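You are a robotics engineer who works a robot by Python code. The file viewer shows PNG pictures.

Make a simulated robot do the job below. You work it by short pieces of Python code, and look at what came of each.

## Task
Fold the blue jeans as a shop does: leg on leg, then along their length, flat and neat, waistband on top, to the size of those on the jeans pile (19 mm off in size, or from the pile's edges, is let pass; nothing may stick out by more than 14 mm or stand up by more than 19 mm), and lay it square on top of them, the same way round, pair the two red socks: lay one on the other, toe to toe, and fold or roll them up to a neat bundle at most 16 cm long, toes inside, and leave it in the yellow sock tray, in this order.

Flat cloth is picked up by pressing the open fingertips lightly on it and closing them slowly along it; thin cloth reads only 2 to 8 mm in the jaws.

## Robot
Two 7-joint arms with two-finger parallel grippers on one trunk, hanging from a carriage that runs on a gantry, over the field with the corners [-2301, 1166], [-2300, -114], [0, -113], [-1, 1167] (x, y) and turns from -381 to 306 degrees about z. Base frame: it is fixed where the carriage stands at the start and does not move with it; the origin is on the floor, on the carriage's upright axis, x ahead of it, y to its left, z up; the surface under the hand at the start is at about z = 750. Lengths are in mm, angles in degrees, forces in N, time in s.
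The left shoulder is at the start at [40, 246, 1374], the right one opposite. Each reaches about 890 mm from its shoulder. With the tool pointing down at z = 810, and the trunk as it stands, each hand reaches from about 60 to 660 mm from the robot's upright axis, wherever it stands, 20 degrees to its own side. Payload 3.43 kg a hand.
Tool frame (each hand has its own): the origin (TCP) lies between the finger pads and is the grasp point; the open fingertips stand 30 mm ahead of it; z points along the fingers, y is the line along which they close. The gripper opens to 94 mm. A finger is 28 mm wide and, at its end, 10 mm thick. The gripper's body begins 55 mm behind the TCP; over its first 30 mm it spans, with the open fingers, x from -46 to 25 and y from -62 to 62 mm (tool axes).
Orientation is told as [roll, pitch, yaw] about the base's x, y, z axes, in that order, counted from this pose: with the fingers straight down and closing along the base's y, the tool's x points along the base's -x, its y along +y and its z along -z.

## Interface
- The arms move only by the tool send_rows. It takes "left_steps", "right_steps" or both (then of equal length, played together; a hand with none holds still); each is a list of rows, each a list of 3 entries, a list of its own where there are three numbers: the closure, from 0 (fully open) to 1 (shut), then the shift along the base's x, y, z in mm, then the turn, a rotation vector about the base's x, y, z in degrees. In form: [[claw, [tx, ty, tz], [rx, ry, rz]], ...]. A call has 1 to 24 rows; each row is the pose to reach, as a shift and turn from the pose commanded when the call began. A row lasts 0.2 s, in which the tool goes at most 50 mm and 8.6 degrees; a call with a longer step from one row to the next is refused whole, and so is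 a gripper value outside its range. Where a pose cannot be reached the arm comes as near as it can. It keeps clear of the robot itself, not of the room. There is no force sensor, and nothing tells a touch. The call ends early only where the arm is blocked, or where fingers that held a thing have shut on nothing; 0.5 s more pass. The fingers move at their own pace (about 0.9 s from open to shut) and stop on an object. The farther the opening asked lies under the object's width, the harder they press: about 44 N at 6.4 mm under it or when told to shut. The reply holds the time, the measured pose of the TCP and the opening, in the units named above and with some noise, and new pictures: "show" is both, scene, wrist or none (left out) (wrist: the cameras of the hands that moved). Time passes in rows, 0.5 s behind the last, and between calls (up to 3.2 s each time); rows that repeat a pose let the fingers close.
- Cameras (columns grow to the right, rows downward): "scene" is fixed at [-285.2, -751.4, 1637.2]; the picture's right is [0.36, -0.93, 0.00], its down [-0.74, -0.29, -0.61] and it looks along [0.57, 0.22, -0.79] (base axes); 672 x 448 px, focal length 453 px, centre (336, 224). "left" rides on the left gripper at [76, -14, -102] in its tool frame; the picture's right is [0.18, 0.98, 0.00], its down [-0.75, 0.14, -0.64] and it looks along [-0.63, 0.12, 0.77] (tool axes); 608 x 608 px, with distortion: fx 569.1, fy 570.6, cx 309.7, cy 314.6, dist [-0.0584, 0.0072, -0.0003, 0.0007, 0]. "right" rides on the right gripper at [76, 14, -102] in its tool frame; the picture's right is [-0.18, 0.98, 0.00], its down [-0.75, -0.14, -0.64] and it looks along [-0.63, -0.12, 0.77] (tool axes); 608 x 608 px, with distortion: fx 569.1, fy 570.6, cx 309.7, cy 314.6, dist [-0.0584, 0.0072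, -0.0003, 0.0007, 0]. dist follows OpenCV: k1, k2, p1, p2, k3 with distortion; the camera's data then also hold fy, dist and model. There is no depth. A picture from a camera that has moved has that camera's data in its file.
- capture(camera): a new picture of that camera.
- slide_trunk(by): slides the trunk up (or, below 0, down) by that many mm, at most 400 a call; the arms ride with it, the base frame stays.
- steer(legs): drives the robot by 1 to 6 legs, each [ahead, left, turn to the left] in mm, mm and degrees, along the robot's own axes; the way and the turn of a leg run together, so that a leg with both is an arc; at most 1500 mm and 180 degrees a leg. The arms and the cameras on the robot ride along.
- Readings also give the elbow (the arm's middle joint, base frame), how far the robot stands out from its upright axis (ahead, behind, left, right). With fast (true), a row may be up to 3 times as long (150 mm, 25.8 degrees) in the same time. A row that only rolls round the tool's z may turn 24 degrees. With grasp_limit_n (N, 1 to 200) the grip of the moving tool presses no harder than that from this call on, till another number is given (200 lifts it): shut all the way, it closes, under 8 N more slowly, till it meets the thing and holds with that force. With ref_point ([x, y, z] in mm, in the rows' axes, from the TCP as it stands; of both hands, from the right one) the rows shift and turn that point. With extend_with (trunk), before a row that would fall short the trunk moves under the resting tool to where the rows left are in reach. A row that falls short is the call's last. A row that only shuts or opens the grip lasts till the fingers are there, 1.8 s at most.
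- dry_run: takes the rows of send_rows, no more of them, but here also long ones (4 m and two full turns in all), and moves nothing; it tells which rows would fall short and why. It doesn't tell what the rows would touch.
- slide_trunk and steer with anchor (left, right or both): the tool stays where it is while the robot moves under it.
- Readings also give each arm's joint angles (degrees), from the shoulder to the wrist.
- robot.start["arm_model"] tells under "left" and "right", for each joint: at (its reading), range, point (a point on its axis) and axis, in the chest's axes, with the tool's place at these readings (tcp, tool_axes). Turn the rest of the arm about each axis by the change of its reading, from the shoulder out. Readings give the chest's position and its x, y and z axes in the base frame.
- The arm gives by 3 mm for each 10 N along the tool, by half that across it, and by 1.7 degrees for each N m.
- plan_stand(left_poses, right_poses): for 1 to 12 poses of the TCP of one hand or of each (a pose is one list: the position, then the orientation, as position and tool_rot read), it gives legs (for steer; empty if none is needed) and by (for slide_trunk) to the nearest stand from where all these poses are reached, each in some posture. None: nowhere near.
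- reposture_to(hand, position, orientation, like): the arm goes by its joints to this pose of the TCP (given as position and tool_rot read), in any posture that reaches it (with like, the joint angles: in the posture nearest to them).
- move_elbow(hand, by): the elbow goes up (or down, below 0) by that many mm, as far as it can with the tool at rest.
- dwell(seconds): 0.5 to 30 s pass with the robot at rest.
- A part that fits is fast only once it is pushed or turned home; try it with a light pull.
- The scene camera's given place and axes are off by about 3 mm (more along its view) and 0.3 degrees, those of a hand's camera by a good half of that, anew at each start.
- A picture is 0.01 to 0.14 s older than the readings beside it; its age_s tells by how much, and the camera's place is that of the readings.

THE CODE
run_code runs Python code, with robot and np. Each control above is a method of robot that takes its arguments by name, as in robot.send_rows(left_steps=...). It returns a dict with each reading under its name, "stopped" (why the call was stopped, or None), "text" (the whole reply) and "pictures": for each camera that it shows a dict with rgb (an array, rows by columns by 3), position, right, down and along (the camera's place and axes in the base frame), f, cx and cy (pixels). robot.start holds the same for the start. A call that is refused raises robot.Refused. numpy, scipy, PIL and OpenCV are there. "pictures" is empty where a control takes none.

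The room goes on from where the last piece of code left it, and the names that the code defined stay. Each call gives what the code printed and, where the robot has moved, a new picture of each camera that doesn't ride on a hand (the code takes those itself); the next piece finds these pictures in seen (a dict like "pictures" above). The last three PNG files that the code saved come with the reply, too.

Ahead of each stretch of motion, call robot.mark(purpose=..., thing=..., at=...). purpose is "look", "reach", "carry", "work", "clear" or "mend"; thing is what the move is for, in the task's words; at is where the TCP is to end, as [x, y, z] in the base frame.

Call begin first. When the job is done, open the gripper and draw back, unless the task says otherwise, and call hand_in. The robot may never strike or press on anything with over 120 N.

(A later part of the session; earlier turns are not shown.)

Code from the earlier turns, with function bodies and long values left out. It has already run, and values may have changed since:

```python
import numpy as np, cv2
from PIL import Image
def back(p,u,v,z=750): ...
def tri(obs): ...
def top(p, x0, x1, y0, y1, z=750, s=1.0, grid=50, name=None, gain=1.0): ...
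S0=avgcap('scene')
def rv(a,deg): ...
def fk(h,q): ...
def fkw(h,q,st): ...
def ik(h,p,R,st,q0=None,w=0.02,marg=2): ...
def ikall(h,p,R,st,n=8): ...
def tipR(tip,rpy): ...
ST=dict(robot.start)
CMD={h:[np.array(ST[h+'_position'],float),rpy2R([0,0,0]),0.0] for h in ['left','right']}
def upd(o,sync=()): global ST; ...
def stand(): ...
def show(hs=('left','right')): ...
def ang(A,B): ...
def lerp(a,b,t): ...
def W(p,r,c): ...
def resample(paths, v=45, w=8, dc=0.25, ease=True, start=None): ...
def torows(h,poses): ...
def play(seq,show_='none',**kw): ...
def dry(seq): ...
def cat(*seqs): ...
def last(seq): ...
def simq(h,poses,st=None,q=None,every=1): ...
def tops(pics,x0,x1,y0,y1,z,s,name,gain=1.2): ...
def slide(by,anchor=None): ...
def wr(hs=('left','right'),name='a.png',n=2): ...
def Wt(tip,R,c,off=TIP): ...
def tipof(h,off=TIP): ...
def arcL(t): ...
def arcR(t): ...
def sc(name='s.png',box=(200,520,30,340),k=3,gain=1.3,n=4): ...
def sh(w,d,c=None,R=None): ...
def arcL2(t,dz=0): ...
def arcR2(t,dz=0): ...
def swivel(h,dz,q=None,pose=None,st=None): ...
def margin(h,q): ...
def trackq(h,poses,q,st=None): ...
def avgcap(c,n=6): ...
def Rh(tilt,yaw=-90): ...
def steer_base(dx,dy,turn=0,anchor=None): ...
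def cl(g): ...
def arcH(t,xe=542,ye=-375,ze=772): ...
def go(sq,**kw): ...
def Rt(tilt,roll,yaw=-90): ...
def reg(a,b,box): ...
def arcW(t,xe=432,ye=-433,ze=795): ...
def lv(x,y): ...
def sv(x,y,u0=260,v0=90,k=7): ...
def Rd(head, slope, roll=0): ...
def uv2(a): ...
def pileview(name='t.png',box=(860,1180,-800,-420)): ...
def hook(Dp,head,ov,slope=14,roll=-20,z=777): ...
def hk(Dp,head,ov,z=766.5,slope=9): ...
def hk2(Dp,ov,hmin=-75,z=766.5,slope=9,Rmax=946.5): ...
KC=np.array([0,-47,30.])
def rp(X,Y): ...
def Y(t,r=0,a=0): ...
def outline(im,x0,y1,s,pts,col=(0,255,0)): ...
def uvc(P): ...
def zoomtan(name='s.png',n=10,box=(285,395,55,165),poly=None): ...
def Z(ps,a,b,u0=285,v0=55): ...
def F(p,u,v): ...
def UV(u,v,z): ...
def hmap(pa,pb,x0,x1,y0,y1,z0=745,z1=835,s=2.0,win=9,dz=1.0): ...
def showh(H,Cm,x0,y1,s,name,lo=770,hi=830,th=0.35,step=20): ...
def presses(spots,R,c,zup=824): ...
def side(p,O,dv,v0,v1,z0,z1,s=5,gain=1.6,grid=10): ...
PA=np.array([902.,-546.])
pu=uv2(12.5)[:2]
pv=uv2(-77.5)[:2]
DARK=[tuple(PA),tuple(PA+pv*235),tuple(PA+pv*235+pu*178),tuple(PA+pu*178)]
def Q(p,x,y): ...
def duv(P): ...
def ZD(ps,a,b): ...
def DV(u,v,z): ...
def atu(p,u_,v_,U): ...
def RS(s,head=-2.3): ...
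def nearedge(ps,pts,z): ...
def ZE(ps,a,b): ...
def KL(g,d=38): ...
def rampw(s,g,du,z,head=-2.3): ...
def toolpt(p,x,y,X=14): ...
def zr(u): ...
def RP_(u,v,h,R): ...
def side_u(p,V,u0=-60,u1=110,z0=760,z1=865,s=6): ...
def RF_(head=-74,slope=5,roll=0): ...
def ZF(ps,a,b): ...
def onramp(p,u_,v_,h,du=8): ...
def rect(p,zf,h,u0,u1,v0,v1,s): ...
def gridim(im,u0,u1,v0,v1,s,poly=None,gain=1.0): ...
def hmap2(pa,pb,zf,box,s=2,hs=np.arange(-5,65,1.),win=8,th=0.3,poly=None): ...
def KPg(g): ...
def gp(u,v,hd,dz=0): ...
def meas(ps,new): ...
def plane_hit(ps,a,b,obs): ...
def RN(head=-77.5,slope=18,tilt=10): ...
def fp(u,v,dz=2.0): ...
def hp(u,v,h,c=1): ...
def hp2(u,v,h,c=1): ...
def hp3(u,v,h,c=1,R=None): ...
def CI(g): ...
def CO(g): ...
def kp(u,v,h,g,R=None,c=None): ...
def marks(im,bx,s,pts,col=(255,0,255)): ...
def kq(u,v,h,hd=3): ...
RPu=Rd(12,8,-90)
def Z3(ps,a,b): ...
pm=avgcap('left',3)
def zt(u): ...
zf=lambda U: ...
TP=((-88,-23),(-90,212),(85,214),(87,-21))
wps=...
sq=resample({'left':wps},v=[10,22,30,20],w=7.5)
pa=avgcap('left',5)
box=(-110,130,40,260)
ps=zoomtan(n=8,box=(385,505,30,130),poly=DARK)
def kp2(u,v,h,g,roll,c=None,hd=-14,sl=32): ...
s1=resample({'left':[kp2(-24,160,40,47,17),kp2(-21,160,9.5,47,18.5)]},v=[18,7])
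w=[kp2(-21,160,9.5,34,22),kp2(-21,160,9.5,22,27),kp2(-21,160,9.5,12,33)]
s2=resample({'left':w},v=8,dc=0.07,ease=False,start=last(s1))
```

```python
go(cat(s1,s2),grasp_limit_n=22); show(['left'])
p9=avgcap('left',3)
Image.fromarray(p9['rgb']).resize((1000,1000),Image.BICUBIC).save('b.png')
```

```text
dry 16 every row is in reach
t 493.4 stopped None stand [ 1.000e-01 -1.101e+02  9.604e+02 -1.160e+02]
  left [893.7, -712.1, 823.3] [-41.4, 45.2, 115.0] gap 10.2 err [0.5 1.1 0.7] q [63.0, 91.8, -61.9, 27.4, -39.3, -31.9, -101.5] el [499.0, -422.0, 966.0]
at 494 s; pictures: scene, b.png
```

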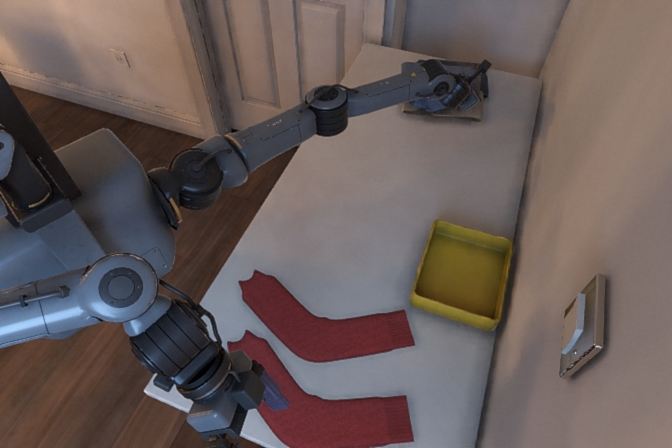

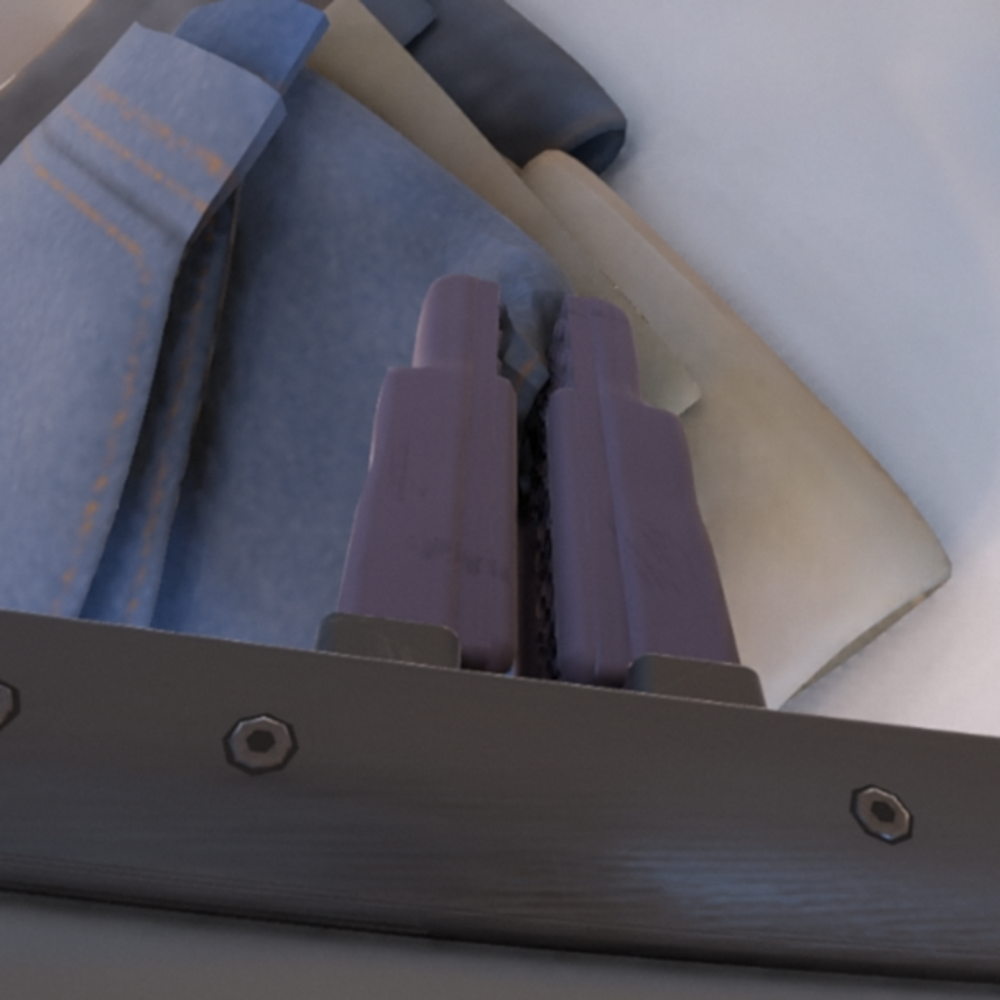

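```python
def kw(x,y,z,hd,sl,roll): return Wt((x,y,z),Rd(hd,sl,roll),1,CI(10))
print(tipof('left',CI(10)))
robot.mark(purpose='mend',thing='blue jeans',at=[690,-720,795])
wps=[kw(900,-716,803,-17,32,33),kw(850,-735,795,-30,34,33),kw(790,-745,783,-45,37,33),kw(700,-740,770,-66,42,33)]
sq=resample({'left':wps},v=[7,12,15,17],w=5)
simq('left',sq['left'],every=4)
go(sq); show(['left'])
ps=sc('s.png',box=(340,520,30,200),k=6,gain=1.4)
```

```text
[ 916.66732353 -705.53509878  799.83930688]
left 0 [ 890. -715.  823.] 0.0 0.0 [  63.   92.  -62.   29.  -40.  -31. -100.] [ 501. -419.  967.]
left 4 [ 859. -726.  824.] 0.0 0.0 [ 62. 100. -69.  45. -42. -28. -91.] [ 517. -385.  984.]
left 8 [ 812. -737.  816.] 0.0 0.0 [ 62. 107. -74.  61. -40. -22. -89.] [ 529. -346. 1001.]
left 12 [ 754. -739.  806.] 0.0 0.0 [ 63. 114. -78.  74. -36. -14. -93.] [ 535. -309. 1015.]
left 16 [ 691. -731.  798.] 0.0 0.0 [  64.  120.  -80.   85.  -33.   -5. -100.] [ 537. -279. 1027.]
left 17 [ 683. -730.  797.] 0.0 0.0 [  64.  120.  -80.   86.  -33.   -4. -101.] [ 537. -276. 1028.]
dry 18 every row is in reach
t 497.7 stopped None stand [ 1.000e-01 -1.100e+02  9.598e+02 -1.160e+02]
  left [683.0, -729.9, 796.4] [-31.6, 38.6, 69.8] gap 7.4 err [ 0.4  0.1 -0.4] q [66.2, 119.9, -80.7, 86.1, -34.0, -5.3, -101.5] el [538.0, -274.0, 1022.0]
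at 498 s; pictures: scene, s.png
```

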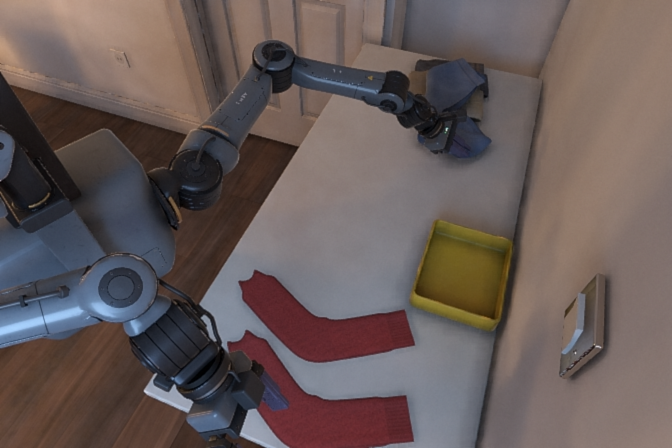

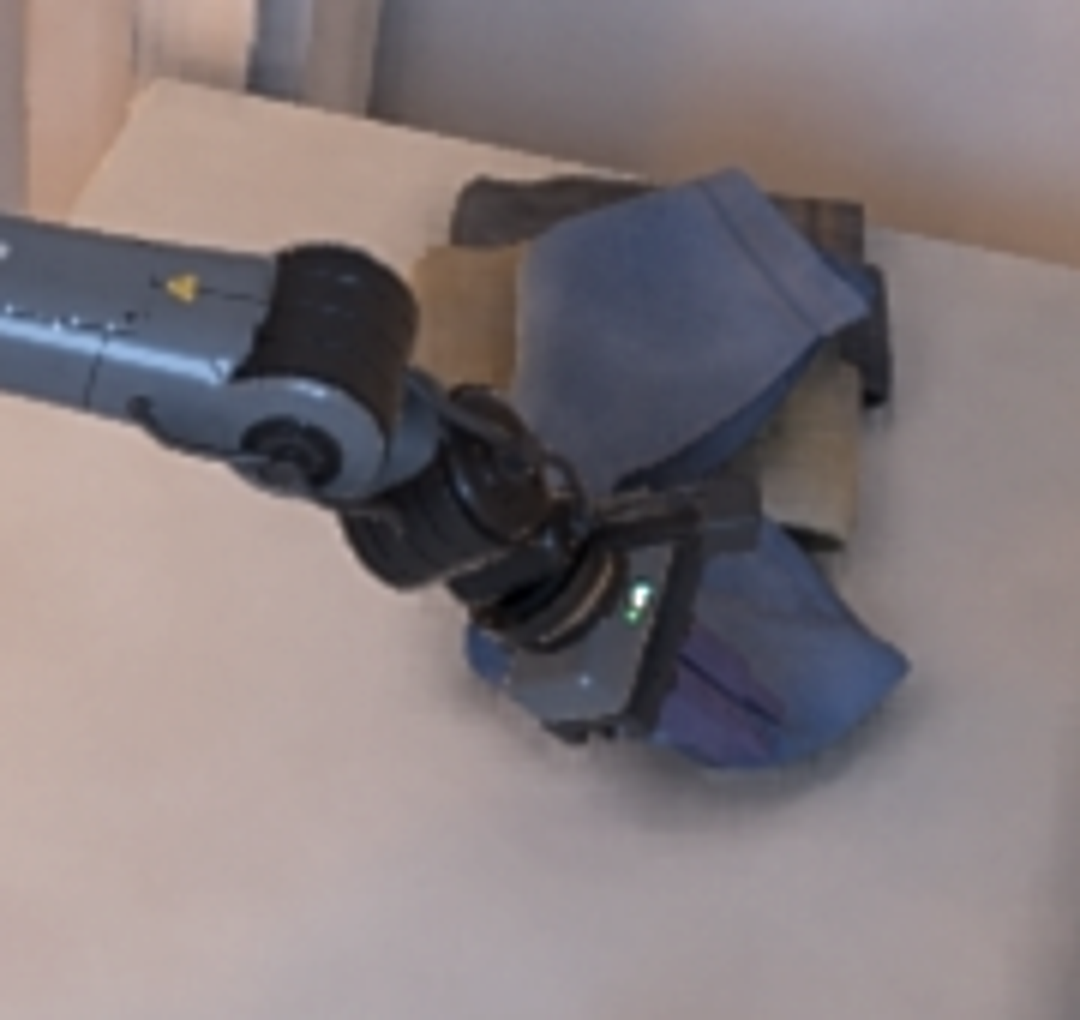

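```python
wps=[kw(620,-715,785,-78,46,33),kw(520,-660,790,-92,50,33)]
sq=resample({'left':wps},v=20,w=5)
simq('left',sq['left'],every=4)
go(sq); show(['left'])
ps=sc('s.png',box=(320,520,30,230),k=5,gain=1.4)
```

```text
left 0 [ 674. -727.  799.] 0.0 0.0 [  66.  121.  -80.   88.  -35.   -4. -102.] [ 538. -270. 1024.]
left 4 [ 601. -701.  813.] 0.0 0.0 [  66.  127.  -76.  100.  -39.    0. -104.] [ 534. -238. 1040.]
left 8 [ 534. -662.  817.] 0.0 0.0 [  66.  133.  -75.  113.  -41.    3. -106.] [ 527. -202. 1051.]
left 10 [ 509. -647.  819.] 0.0 0.0 [  67.  135.  -74.  117.  -42.    5. -107.] [ 524. -191. 1055.]
dry 11 every row is in reach
t 500.2 stopped None stand [-1.000e-01 -1.100e+02  9.603e+02 -1.160e+02]
  left [509.2, -646.3, 818.5] [-24.7, 32.9, 47.9] gap 7.1 err [ 0.6  0.9 -0.3] q [67.9, 135.1, -74.3, 117.2, -42.8, 4.5, -107.1] el [525.0, -189.0, 1050.0]
at 501 s; pictures: scene, s.png
```

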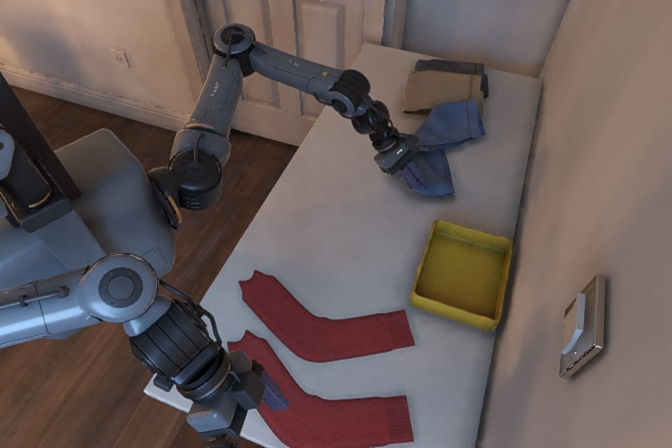

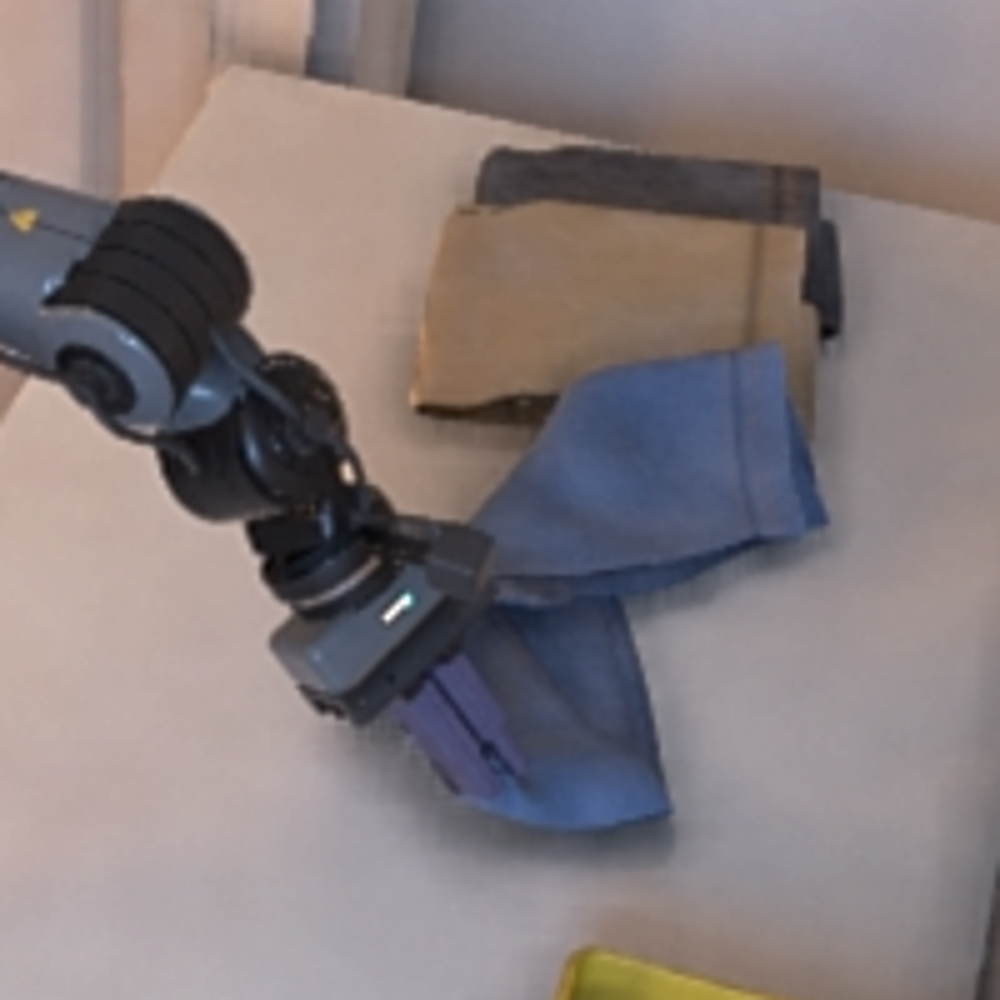

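```python
for th,z in ((-116,960),(-100,960),(-90,960),(-100,1050)):
    for hd in (-100,-120):
        wps=[kw(440,-610,782,-97,50,33),kw(300,-598,768,hd,50,33)]
        sq=resample({'left':wps},v=20,w=5)
        w,mm,ez,qs=trackq('left',sq['left'],np.array(ST['left_joint angles']),(0,-110,z,th));print(th,z,hd,round(w,1),round(mm),qs[-1].round())
top(ps,150,1000,-900,-300,z=757,s=1.4,name='t.png',gain=1.4);
```

```text
-116 960 -100 43.9 2 [115. 120. -91. 142. -82.  -9. -88.]
-116 960 -120 9.1 2 [ 124.  129.  -93.  142.  -82.   -0. -113.]
-100 960 -100 0.0 2 [ 68.  92. -56. 142. -71. -20. -76.]
-100 960 -120 0.0 7 [  68.  101.  -61.  137.  -54.   -4. -105.]
-90 960 -100 0.0 10 [ 81.  74. -68. 134. -74. -23. -78.]
-90 960 -120 0.0 14 [  78.   81.  -68.  130.  -61.   -7. -106.]
-100 1050 -100 0.0 5 [ 64.  93. -75. 139. -49. -34. -90.]
-100 1050 -120 0.0 10 [  63.  100.  -77.  134.  -37.  -14. -116.]
at 501 s; pictures: t.png
```

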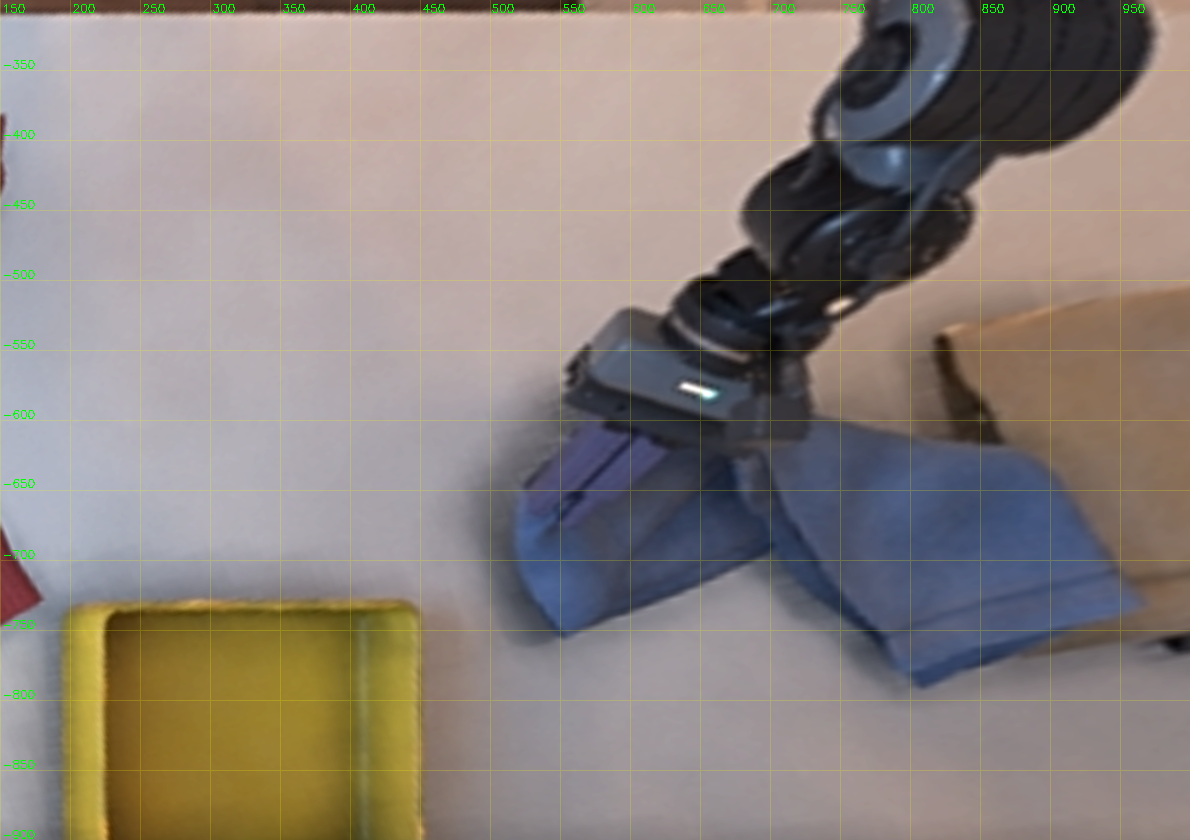

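```python
steer_base(0,0,20,anchor='both'); show()
wps=[kw(440,-608,785,-100,50,33),kw(340,-592,772,-112,52,33),kw(255,-590,764,-122,54,33)]
sq=resample({'left':wps},v=20,w=5)
simq('left',sq['left'],every=4)
go(sq); show(['left'])
ps=avgcap('scene',6); top(ps,150,1000,-900,-300,z=757,s=1.4,name='t.png',gain=1.4);
```

```text
steer None None
t 503.9 stopped None stand [-1.000e-01 -1.100e+02  9.611e+02 -9.610e+01]
  left [507.7, -648.2, 818.4] [-24.5, 32.7, 48.0] gap 7.1 err [0. 0. 0.] q [58.9, 98.2, -51.1, 108.6, -57.8, -4.9, -106.5] el [579.0, -201.0, 991.0]
  right [-180.1, -600.6, 989.9] [-19.2, -29.4, -68.3] gap 93.9 err [0. 0. 0.] q [147.8, 24.6, -114.8, 110.5, -73.4, 14.4, 148.8] el [-383.0, -292.0, 1225.0]
left 0 [ 500. -643.  818.] 0.0 0.0 [  59.   99.  -52.  111.  -57.   -5. -106.] [ 579. -196.  993.]
left 4 [ 435. -597.  814.] 0.0 0.0 [  60.  105.  -54.  125.  -54.   -4. -102.] [ 577. -166. 1008.]
left 8 [ 358. -581.  804.] 0.0 0.0 [  60.  100.  -52.  132.  -58.   -5. -100.] [ 579. -194.  994.]
left 12 [ 280. -576.  796.] 0.0 0.0 [ 62.  87. -49. 135. -67.  -8. -98.] [ 571. -256.  960.]
left 14 [ 250. -575.  794.] 0.0 0.0 [ 63.  82. -49. 136. -71.  -9. -97.] [ 562. -285.  946.]
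dry 15 every row is in reach
t 507.4 stopped None stand [ 3.000e-01 -1.099e+02  9.611e+02 -9.610e+01]
  left [251.8, -575.2, 794.1] [-21.6, 29.8, 19.1] gap 7.1 err [ 1.3 -0.2  0.5] q [59.2, 81.4, -44.8, 135.5, -70.8, -8.5, -97.9] el [563.0, -284.0, 943.0]
at 507 s; pictures: scene, t.png
```

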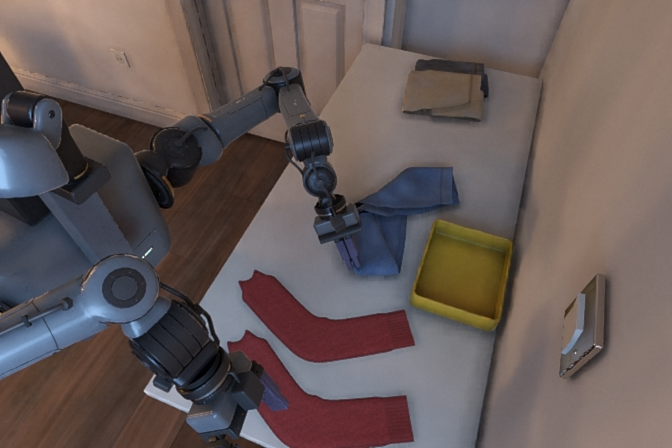

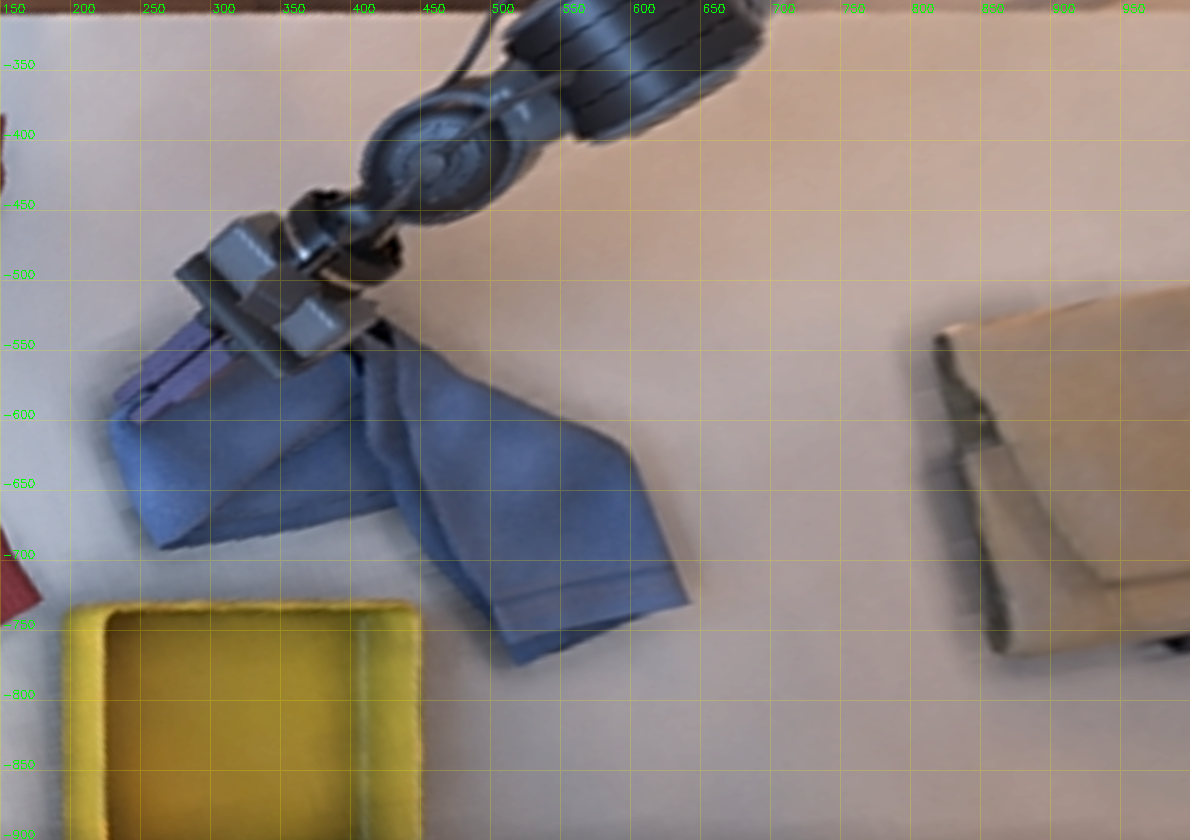

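```python
robot.mark(purpose='clear',thing='blue jeans',at=[300,-540,880])
c=CMD['left']
s1=resample({'left':[sh(c,(0,0,0),cl(30)),sh(c,(-3,5,22),cl(60)),W((330,-530,890),Rd(-112,48,15),0)]},v=[8,12,35],dc=0.13)
go(s1,grasp_limit_n=200)
robot.mark(purpose='reach',thing='tan jeans of the pile',at=[885,-445,815])
RT=Rd(-76,5,-90)
wps=[W((560,-470,930),Rd(-92,36,-25),0),W((800,-420,880),Rd(-78,16,-80),0),Wt(DV(8,-75,785),Rd(-76,7,-90),0,KC),Wt(DV(10,-60,767),RT,0,KC)]
sq=resample({'left':wps},v=[45,45,30,12],w=8)
simq('left',sq['left'],every=4)
go(sq); show(['left'])
pm=avgcap('left',5); print(duv(pm['position']))
Image.fromarray(np.clip(255*(np.rot90(pm['rgb'],1)/255.)**0.6,0,255).astype(np.uint8)).resize((1216,1216),Image.BICUBIC).save('a.png')
ps=zoomtan(n=10,box=(385,505,30,130),poly=DARK)
```

```text
dry 10 every row is in reach
left 0 [ 346. -526.  893.] 0.0 0.0 [ 72. 109. -44. 142. -63.   8. -72.] [ 574. -132. 1010.]
left 4 [ 473. -493.  915.] 0.0 0.0 [ 83. 130. -60. 135. -52.  13. -64.] [ 536.  -13. 1001.]
left 8 [ 597. -462.  922.] 0.0 0.0 [ 90. 137. -69. 122. -48.  16. -53.] [515.  25. 972.]
left 12 [ 712. -438.  898.] 0.0 0.0 [101. 138. -82. 105. -42.  19. -42.] [511.  26. 920.]
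left 16 [ 824. -428.  868.] 0.0 0.0 [112. 133. -90.  85. -37.  22. -31.] [527. -11. 881.]
left 20 [ 891. -457.  821.] 0.0 0.0 [ 125.  124. -104.   62.  -28.   32.  -33.] [550. -78. 859.]
left 21 [ 893. -460.  816.] 0.0 0.0 [ 126.  124. -106.   61.  -27.   32.  -33.] [550. -82. 856.]
dry 22 every row is in reach
t 515.0 stopped None stand [  -0.  -109.9  960.9  -96.1]
  left [892.7, -460.8, 816.1] [85.0, 0.1, -166.0] gap 93.9 err [ 0.2 -0.6 -0.3] q [125.1, 123.7, -106.7, 61.5, -25.3, 32.7, -31.3] el [551.0, -80.0, 860.0]
[  83.  -190.2  810.2]
at 515 s; pictures: scene, a.png, s.png
```

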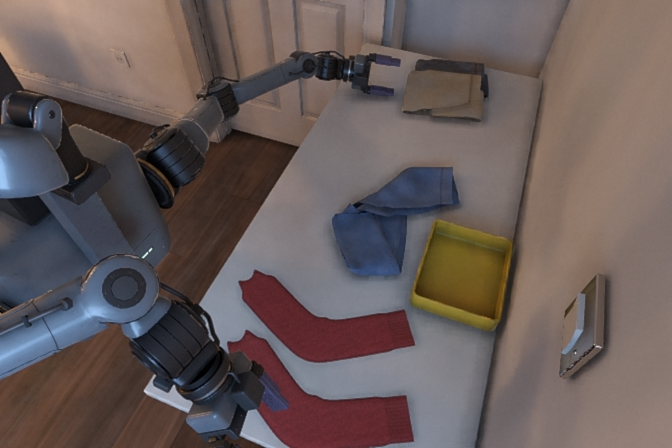

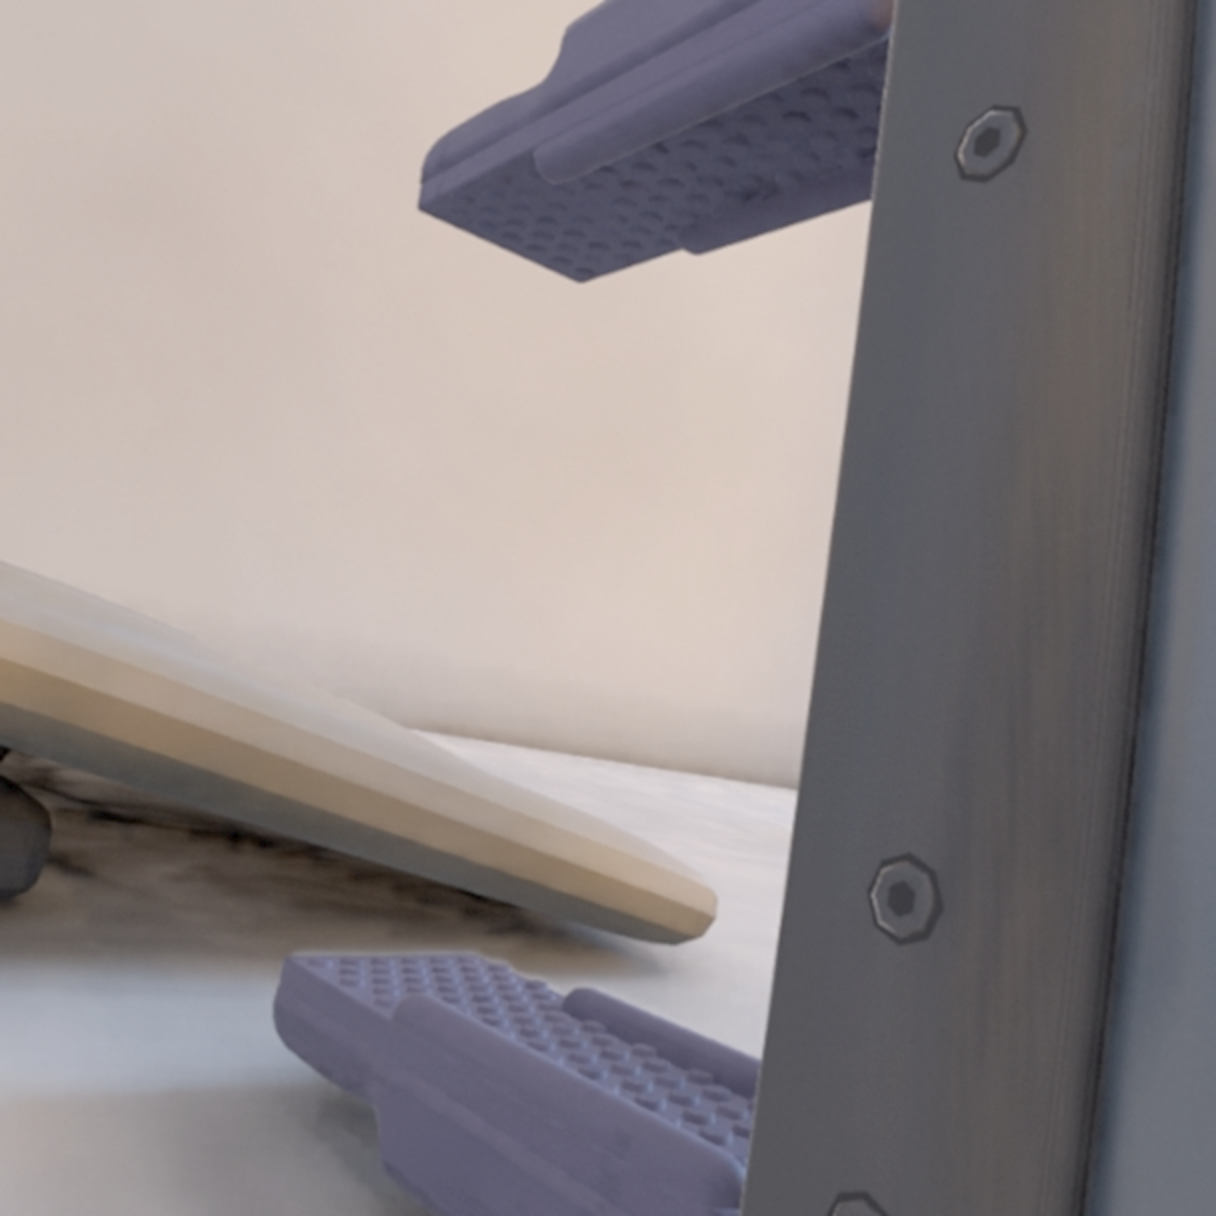

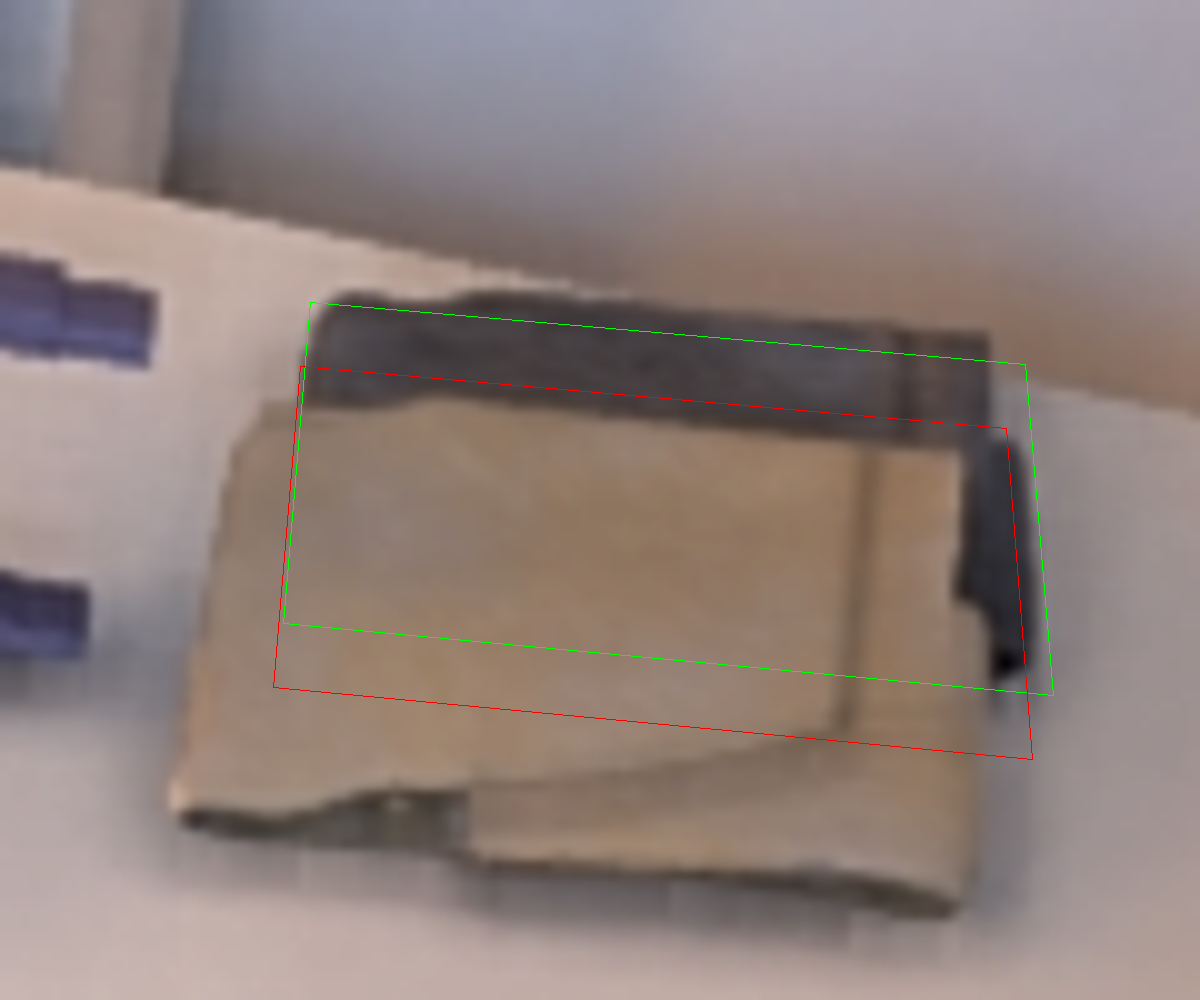

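```python
X,e=tri([Q(pm,714/2,915/2),Z3(ps,172,805)]);print('tan A',duv(X),np.round(e,1))
print('tan B',duv(back(*Z3(ps,965,905),760)),'band far',[duv(back(*Z3(ps,962,452),z)).tolist() for z in (806,810)],'far -v',[duv(back(*Z3(ps,262,402),z)).tolist() for z in (800,806)])
print('dark near corner',[duv(back(*Q(pm,50/2,840/2),z)).tolist() for z in (760,763,766)])
Image.fromarray(np.vstack([side(pm,PA+pv*V,pu,-110,60,745,815,s=6,gain=1.6) for V in (-28,4)])).save('t.png')
a=np.hstack([cv2.resize(np.clip(p['rgb'][50:115,400:500]*1.6,0,255).astype(np.uint8),(900,585),interpolation=cv2.INTER_CUBIC) for p in (S0,ps)]);Image.fromarray(a).save('b.png')
print(S0['position'],ps['position'])
```

```text
tan A [-79.1 -27.9 762.7] [0.2 0.2]
tan B [-86.  208.9 760. ] band far [[76.4, 202.9, 806.0], [70.2, 201.7, 810.0]] far -v [[79.0, -14.0, 800.0], [69.7, -14.2, 806.0]]
dark near corner [[34.8, 15.3, 760.0], [37.7, 3.0, 763.0], [40.6, -9.3, 766.0]]
[-294.2 -756.9 1637.2] [-294.2 -756.9 1637.2]
at 515 s; pictures: t.png, b.png
```

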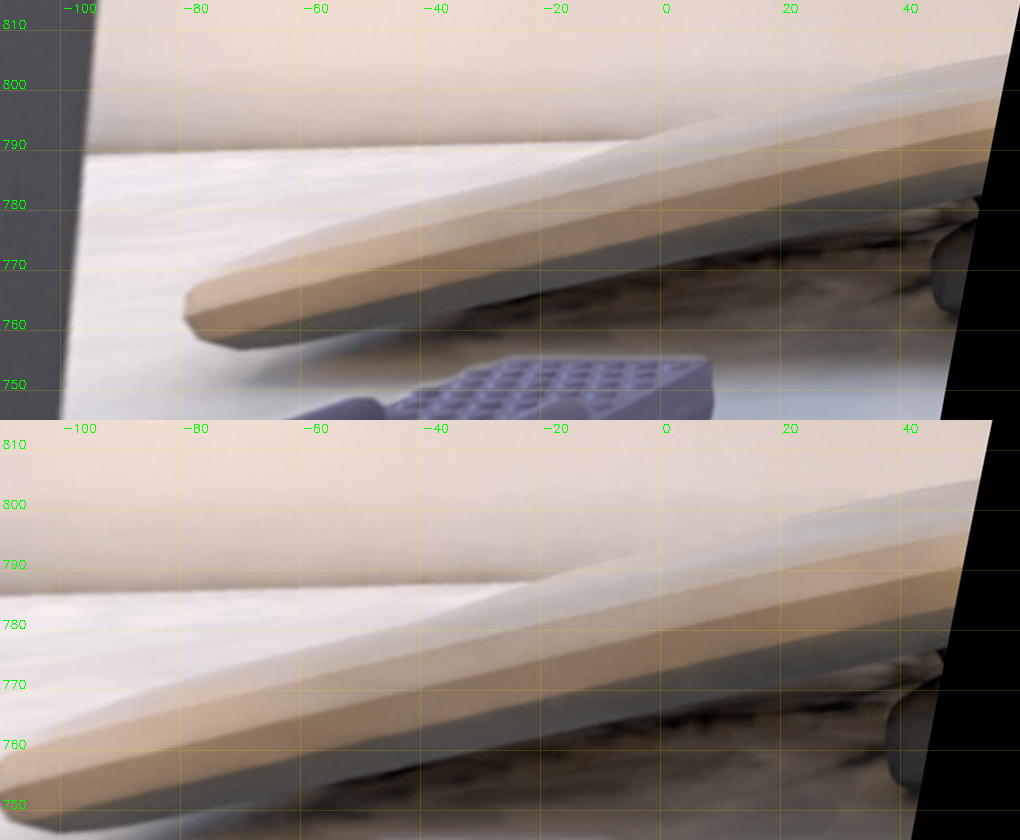

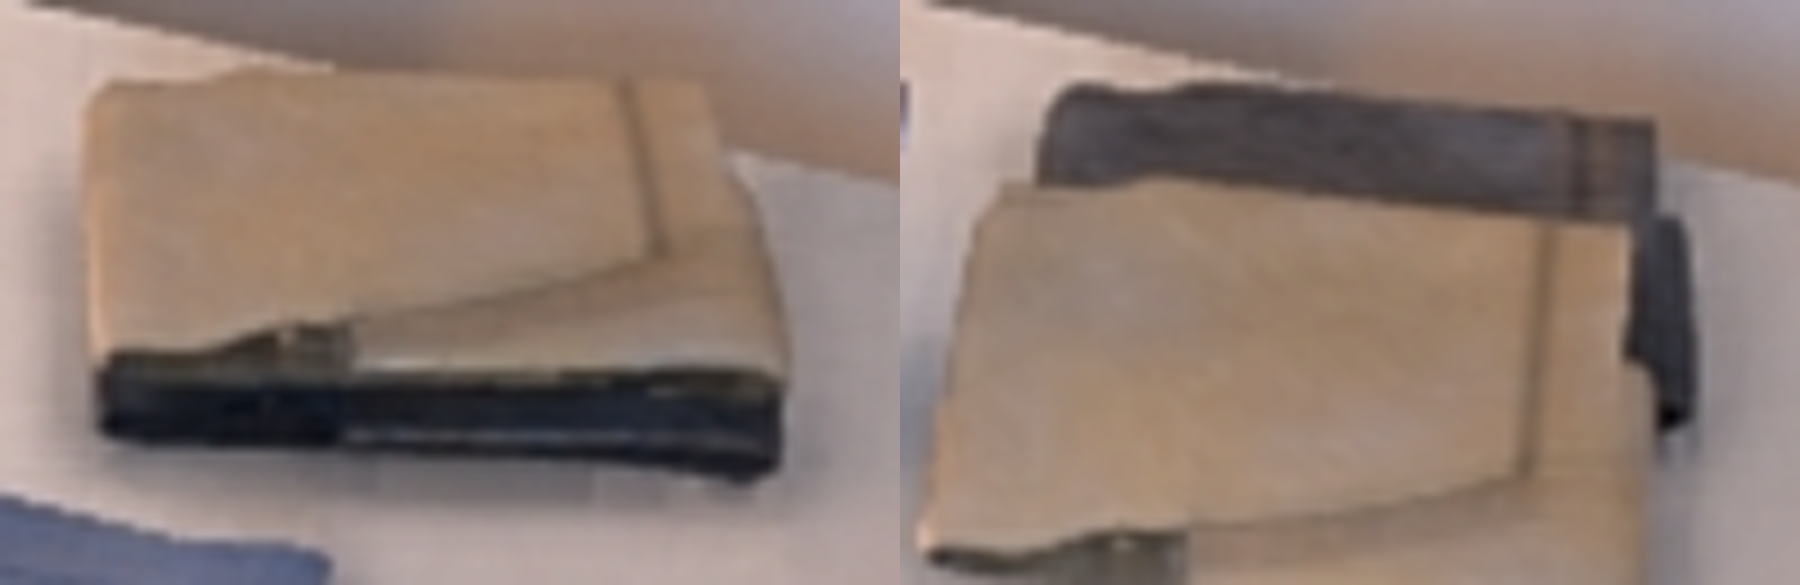

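```python
RT=Rd(-78,4.5,-90)
s1=resample({'left':[Wt(DV(13,-40,764),RT,0,KC),Wt(DV(13,15,764),RT,0,KC)]},v=[10,12])
go(s1); print(duv(tipof('left',KC)))
pm=avgcap('left',2); Image.fromarray(np.clip(255*(np.rot90(pm['rgb'],1)/255.)**0.6,0,255).astype(np.uint8)).resize((900,900),Image.BICUBIC).save('b.png')
RT2=Rd(-78,5,-90)
wps=[Wt(DV(13,15,790),RT2,0,KC),Wt(DV(13,15,797),RT2,cl(55),KL(55,0)),Wt(DV(13,15,800),RT2,cl(24),KL(24,0))]
s2=resample({'left':wps},v=8,dc=0.09,ease=False); s2['left']+=[sh(wps[-1],[0,0,0],1.0)]
go(s2); show(['left'])
pm=avgcap('left',2); Image.fromarray(np.clip(255*(np.rot90(pm['rgb'],1)/255.)**0.6,0,255).astype(np.uint8)).resize((900,900),Image.BICUBIC).save('a.png')
ps=zoomtan(n=6,box=(385,505,30,130),poly=DARK)
```

```text
dry 8 every row is in reach
[ 12.6  15.3 763.8]
dry 13 every row is in reach
t 521.7 stopped None stand [-2.000e-01 -1.101e+02  9.609e+02 -9.610e+01]
  left [912.0, -530.2, 815.1] [84.9, 0.2, -168.2] gap 24.5 err [ 0.1 -0.6  0.5] q [135.8, 110.3, -122.7, 44.6, -19.8, 38.9, -28.3] el [571.0, -158.0, 883.0]
at 522 s; pictures: scene, b.png, a.png, s.png
```

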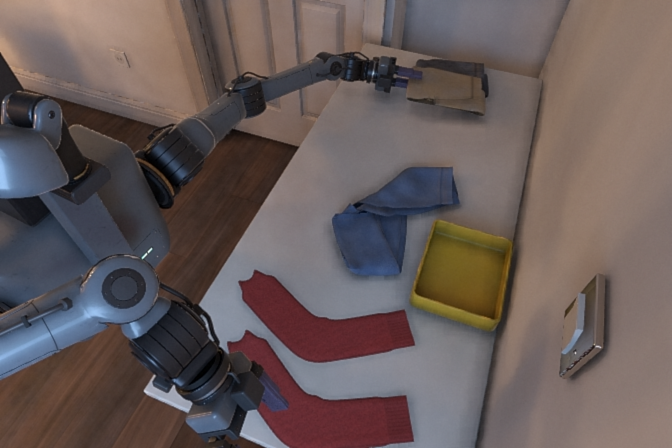

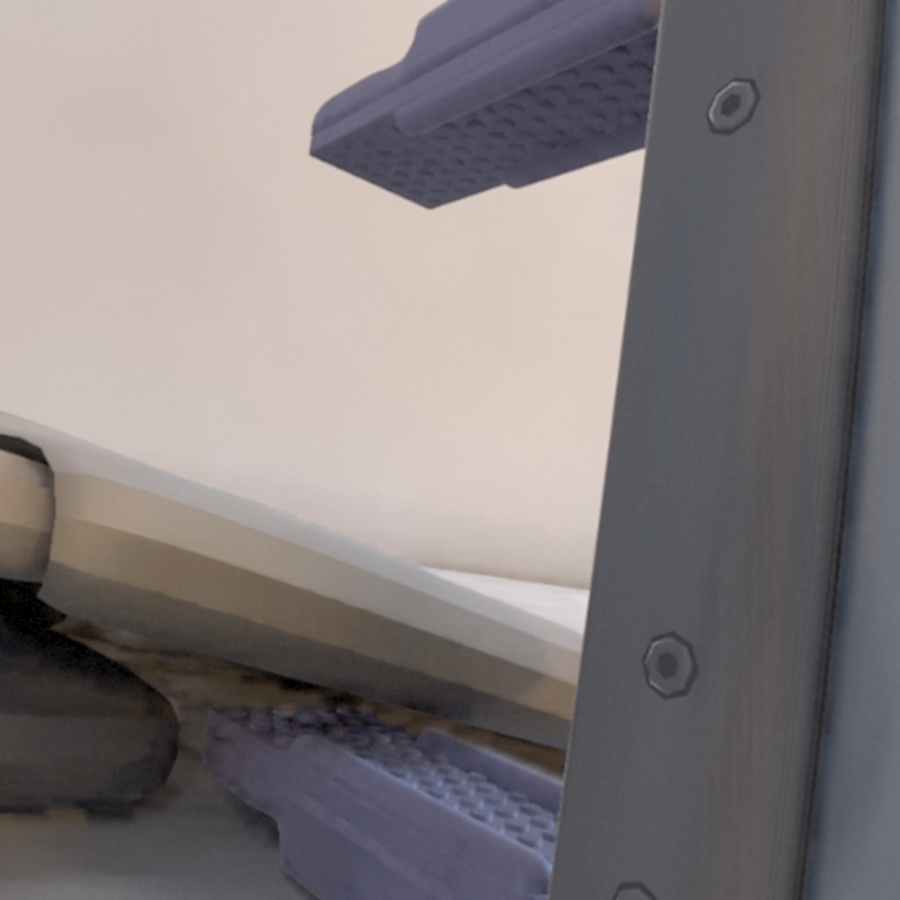

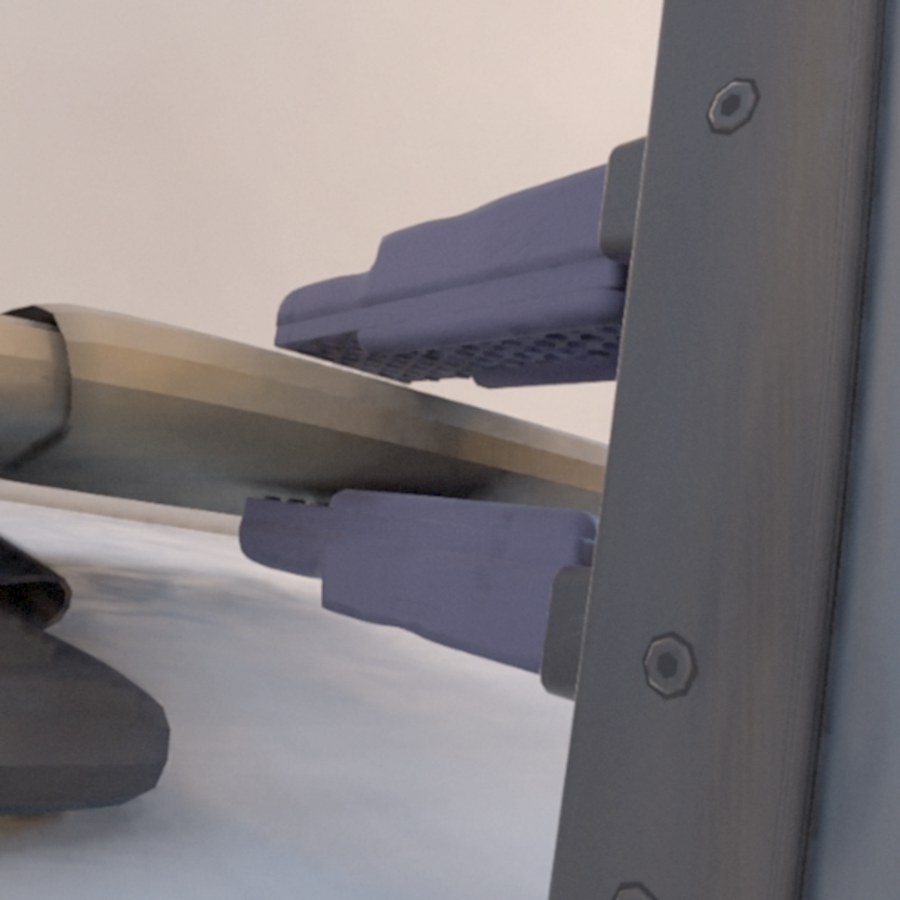

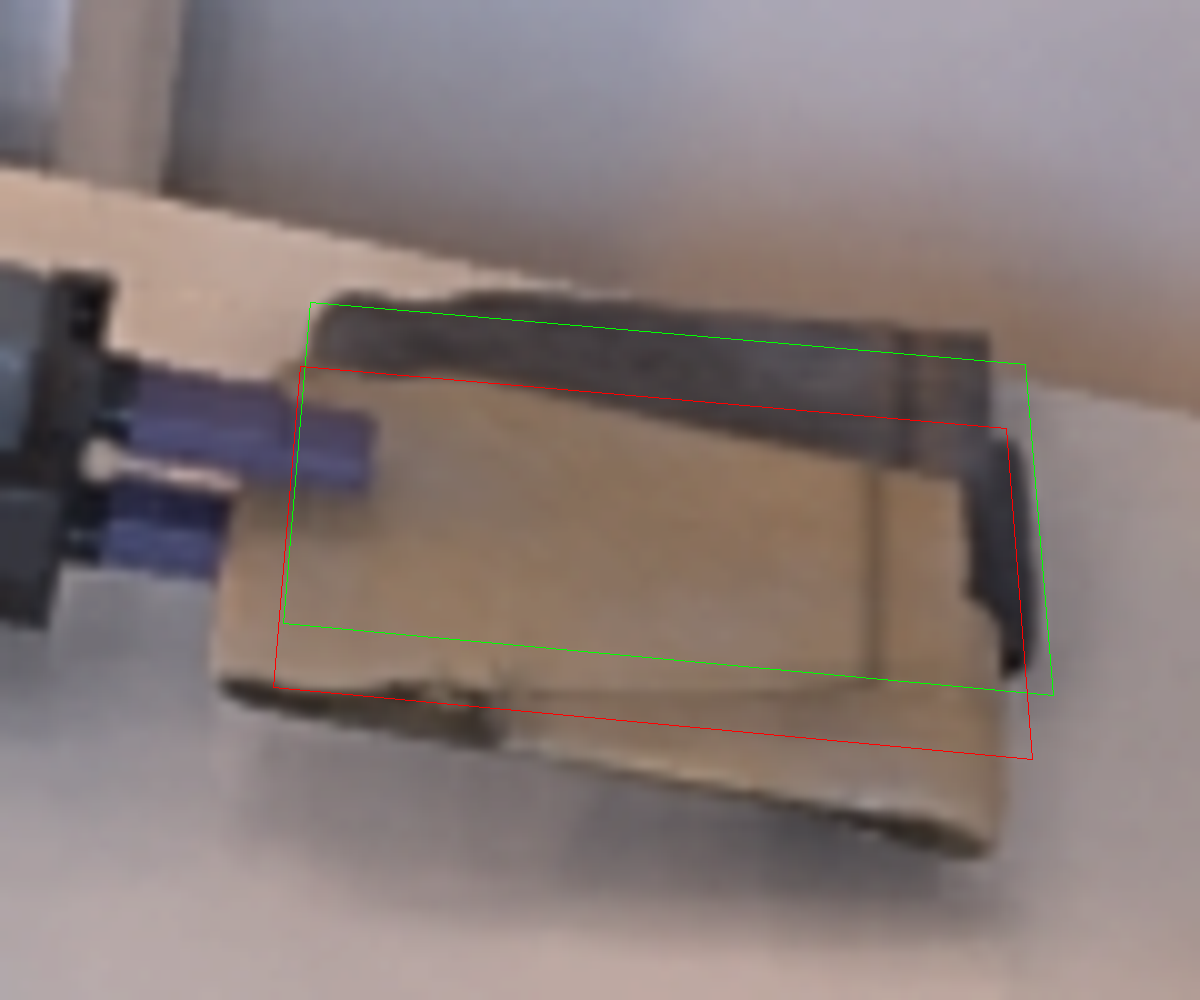

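```python
print('A',duv(back(*Z3(ps,212,672),815)),'B',duv(back(*Z3(ps,998,842),794)),'bandfar',duv(back(*Z3(ps,965,480),805)))
for nm,uv_,z in (('S0 tan band far',(400+705/9,50+82/9),797),('S0 tan far -v',(400+105/9,50+84/9),793),('S0 tan A',(400+95/9,50+358/9),787),('S0 tan B',(400+785/9,50+380/9),787),('S0 dark A',(400+97/9,50+420/9),762),('S0 dark B',(400+780/9,50+462/9),762),('now dark band far',(400+755/9,50+120/9),772.5),('now dark far -v',(400+165/9,50+88/9),768.5)):
    print(nm,duv(back(ps,uv_[0]-.5,uv_[1]-.5,z)))
```

```text
A [-83.4 -21.8 815. ] B [-99.5 209.3 794. ] bandfar [ 63.  203.6 805. ]
S0 tan band far [180.1 200.  797. ]
S0 tan far -v [151.7 -15.4 793. ]
S0 tan A [ -5.6  -9.7 787. ]
S0 tan B [ 18.2 223.5 787. ]
S0 dark A [ -5.6  -5.8 762. ]
S0 dark B [  7.  227.8 762. ]
now dark band far [198.3 224.8 772.5]
now dark far -v [192.2   8.1 768.5]
at 522 s; pictures: none, as the robot has not moved
```

```python
robot.mark(purpose='carry',thing='tan jeans of the pile',at=[957,-500,812])
R3=Rd(-74,5,-90);K24=KL(24.5,0)
s1=resample({'left':[Wt(DV(40,6,806),Rd(-76,5,-90),1,K24),Wt(DV(70,-2,803),R3,1,K24),Wt(DV(70,-2,794),R3,1,K24)]},v=[14,14,5])
s2=resample({'left':[Wt(DV(70,-2,790),R3,cl(34),KL(34,0)),Wt(DV(70,-2,767),R3,0,KC)]},v=6,dc=0.1,ease=False,start=last(s1))
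s3=resample({'left':[Wt(DV(67,-48,767),R3,0,KC),Wt(DV(20,-75,800),Rd(-60,8,-90),0,KC)]},v=[14,25],start=last(s2))
go(cat(s1,s2,s3)); show(['left'])
ps=zoomtan(n=8,box=(385,505,30,130),poly=DARK)
```

```text
dry 24 every row is in reach
t 527.3 stopped None stand [-2.000e-01 -1.100e+02  9.609e+02 -9.610e+01]
  left [893.4, -447.9, 851.3] [82.2, 0.0, -149.8] gap 93.9 err [-0.3  0.5  0.6] q [121.6, 130.0, -100.5, 79.4, -21.9, 6.5, -23.4] el [535.0, -44.0, 854.0]
at 527 s; pictures: scene, s.png
```

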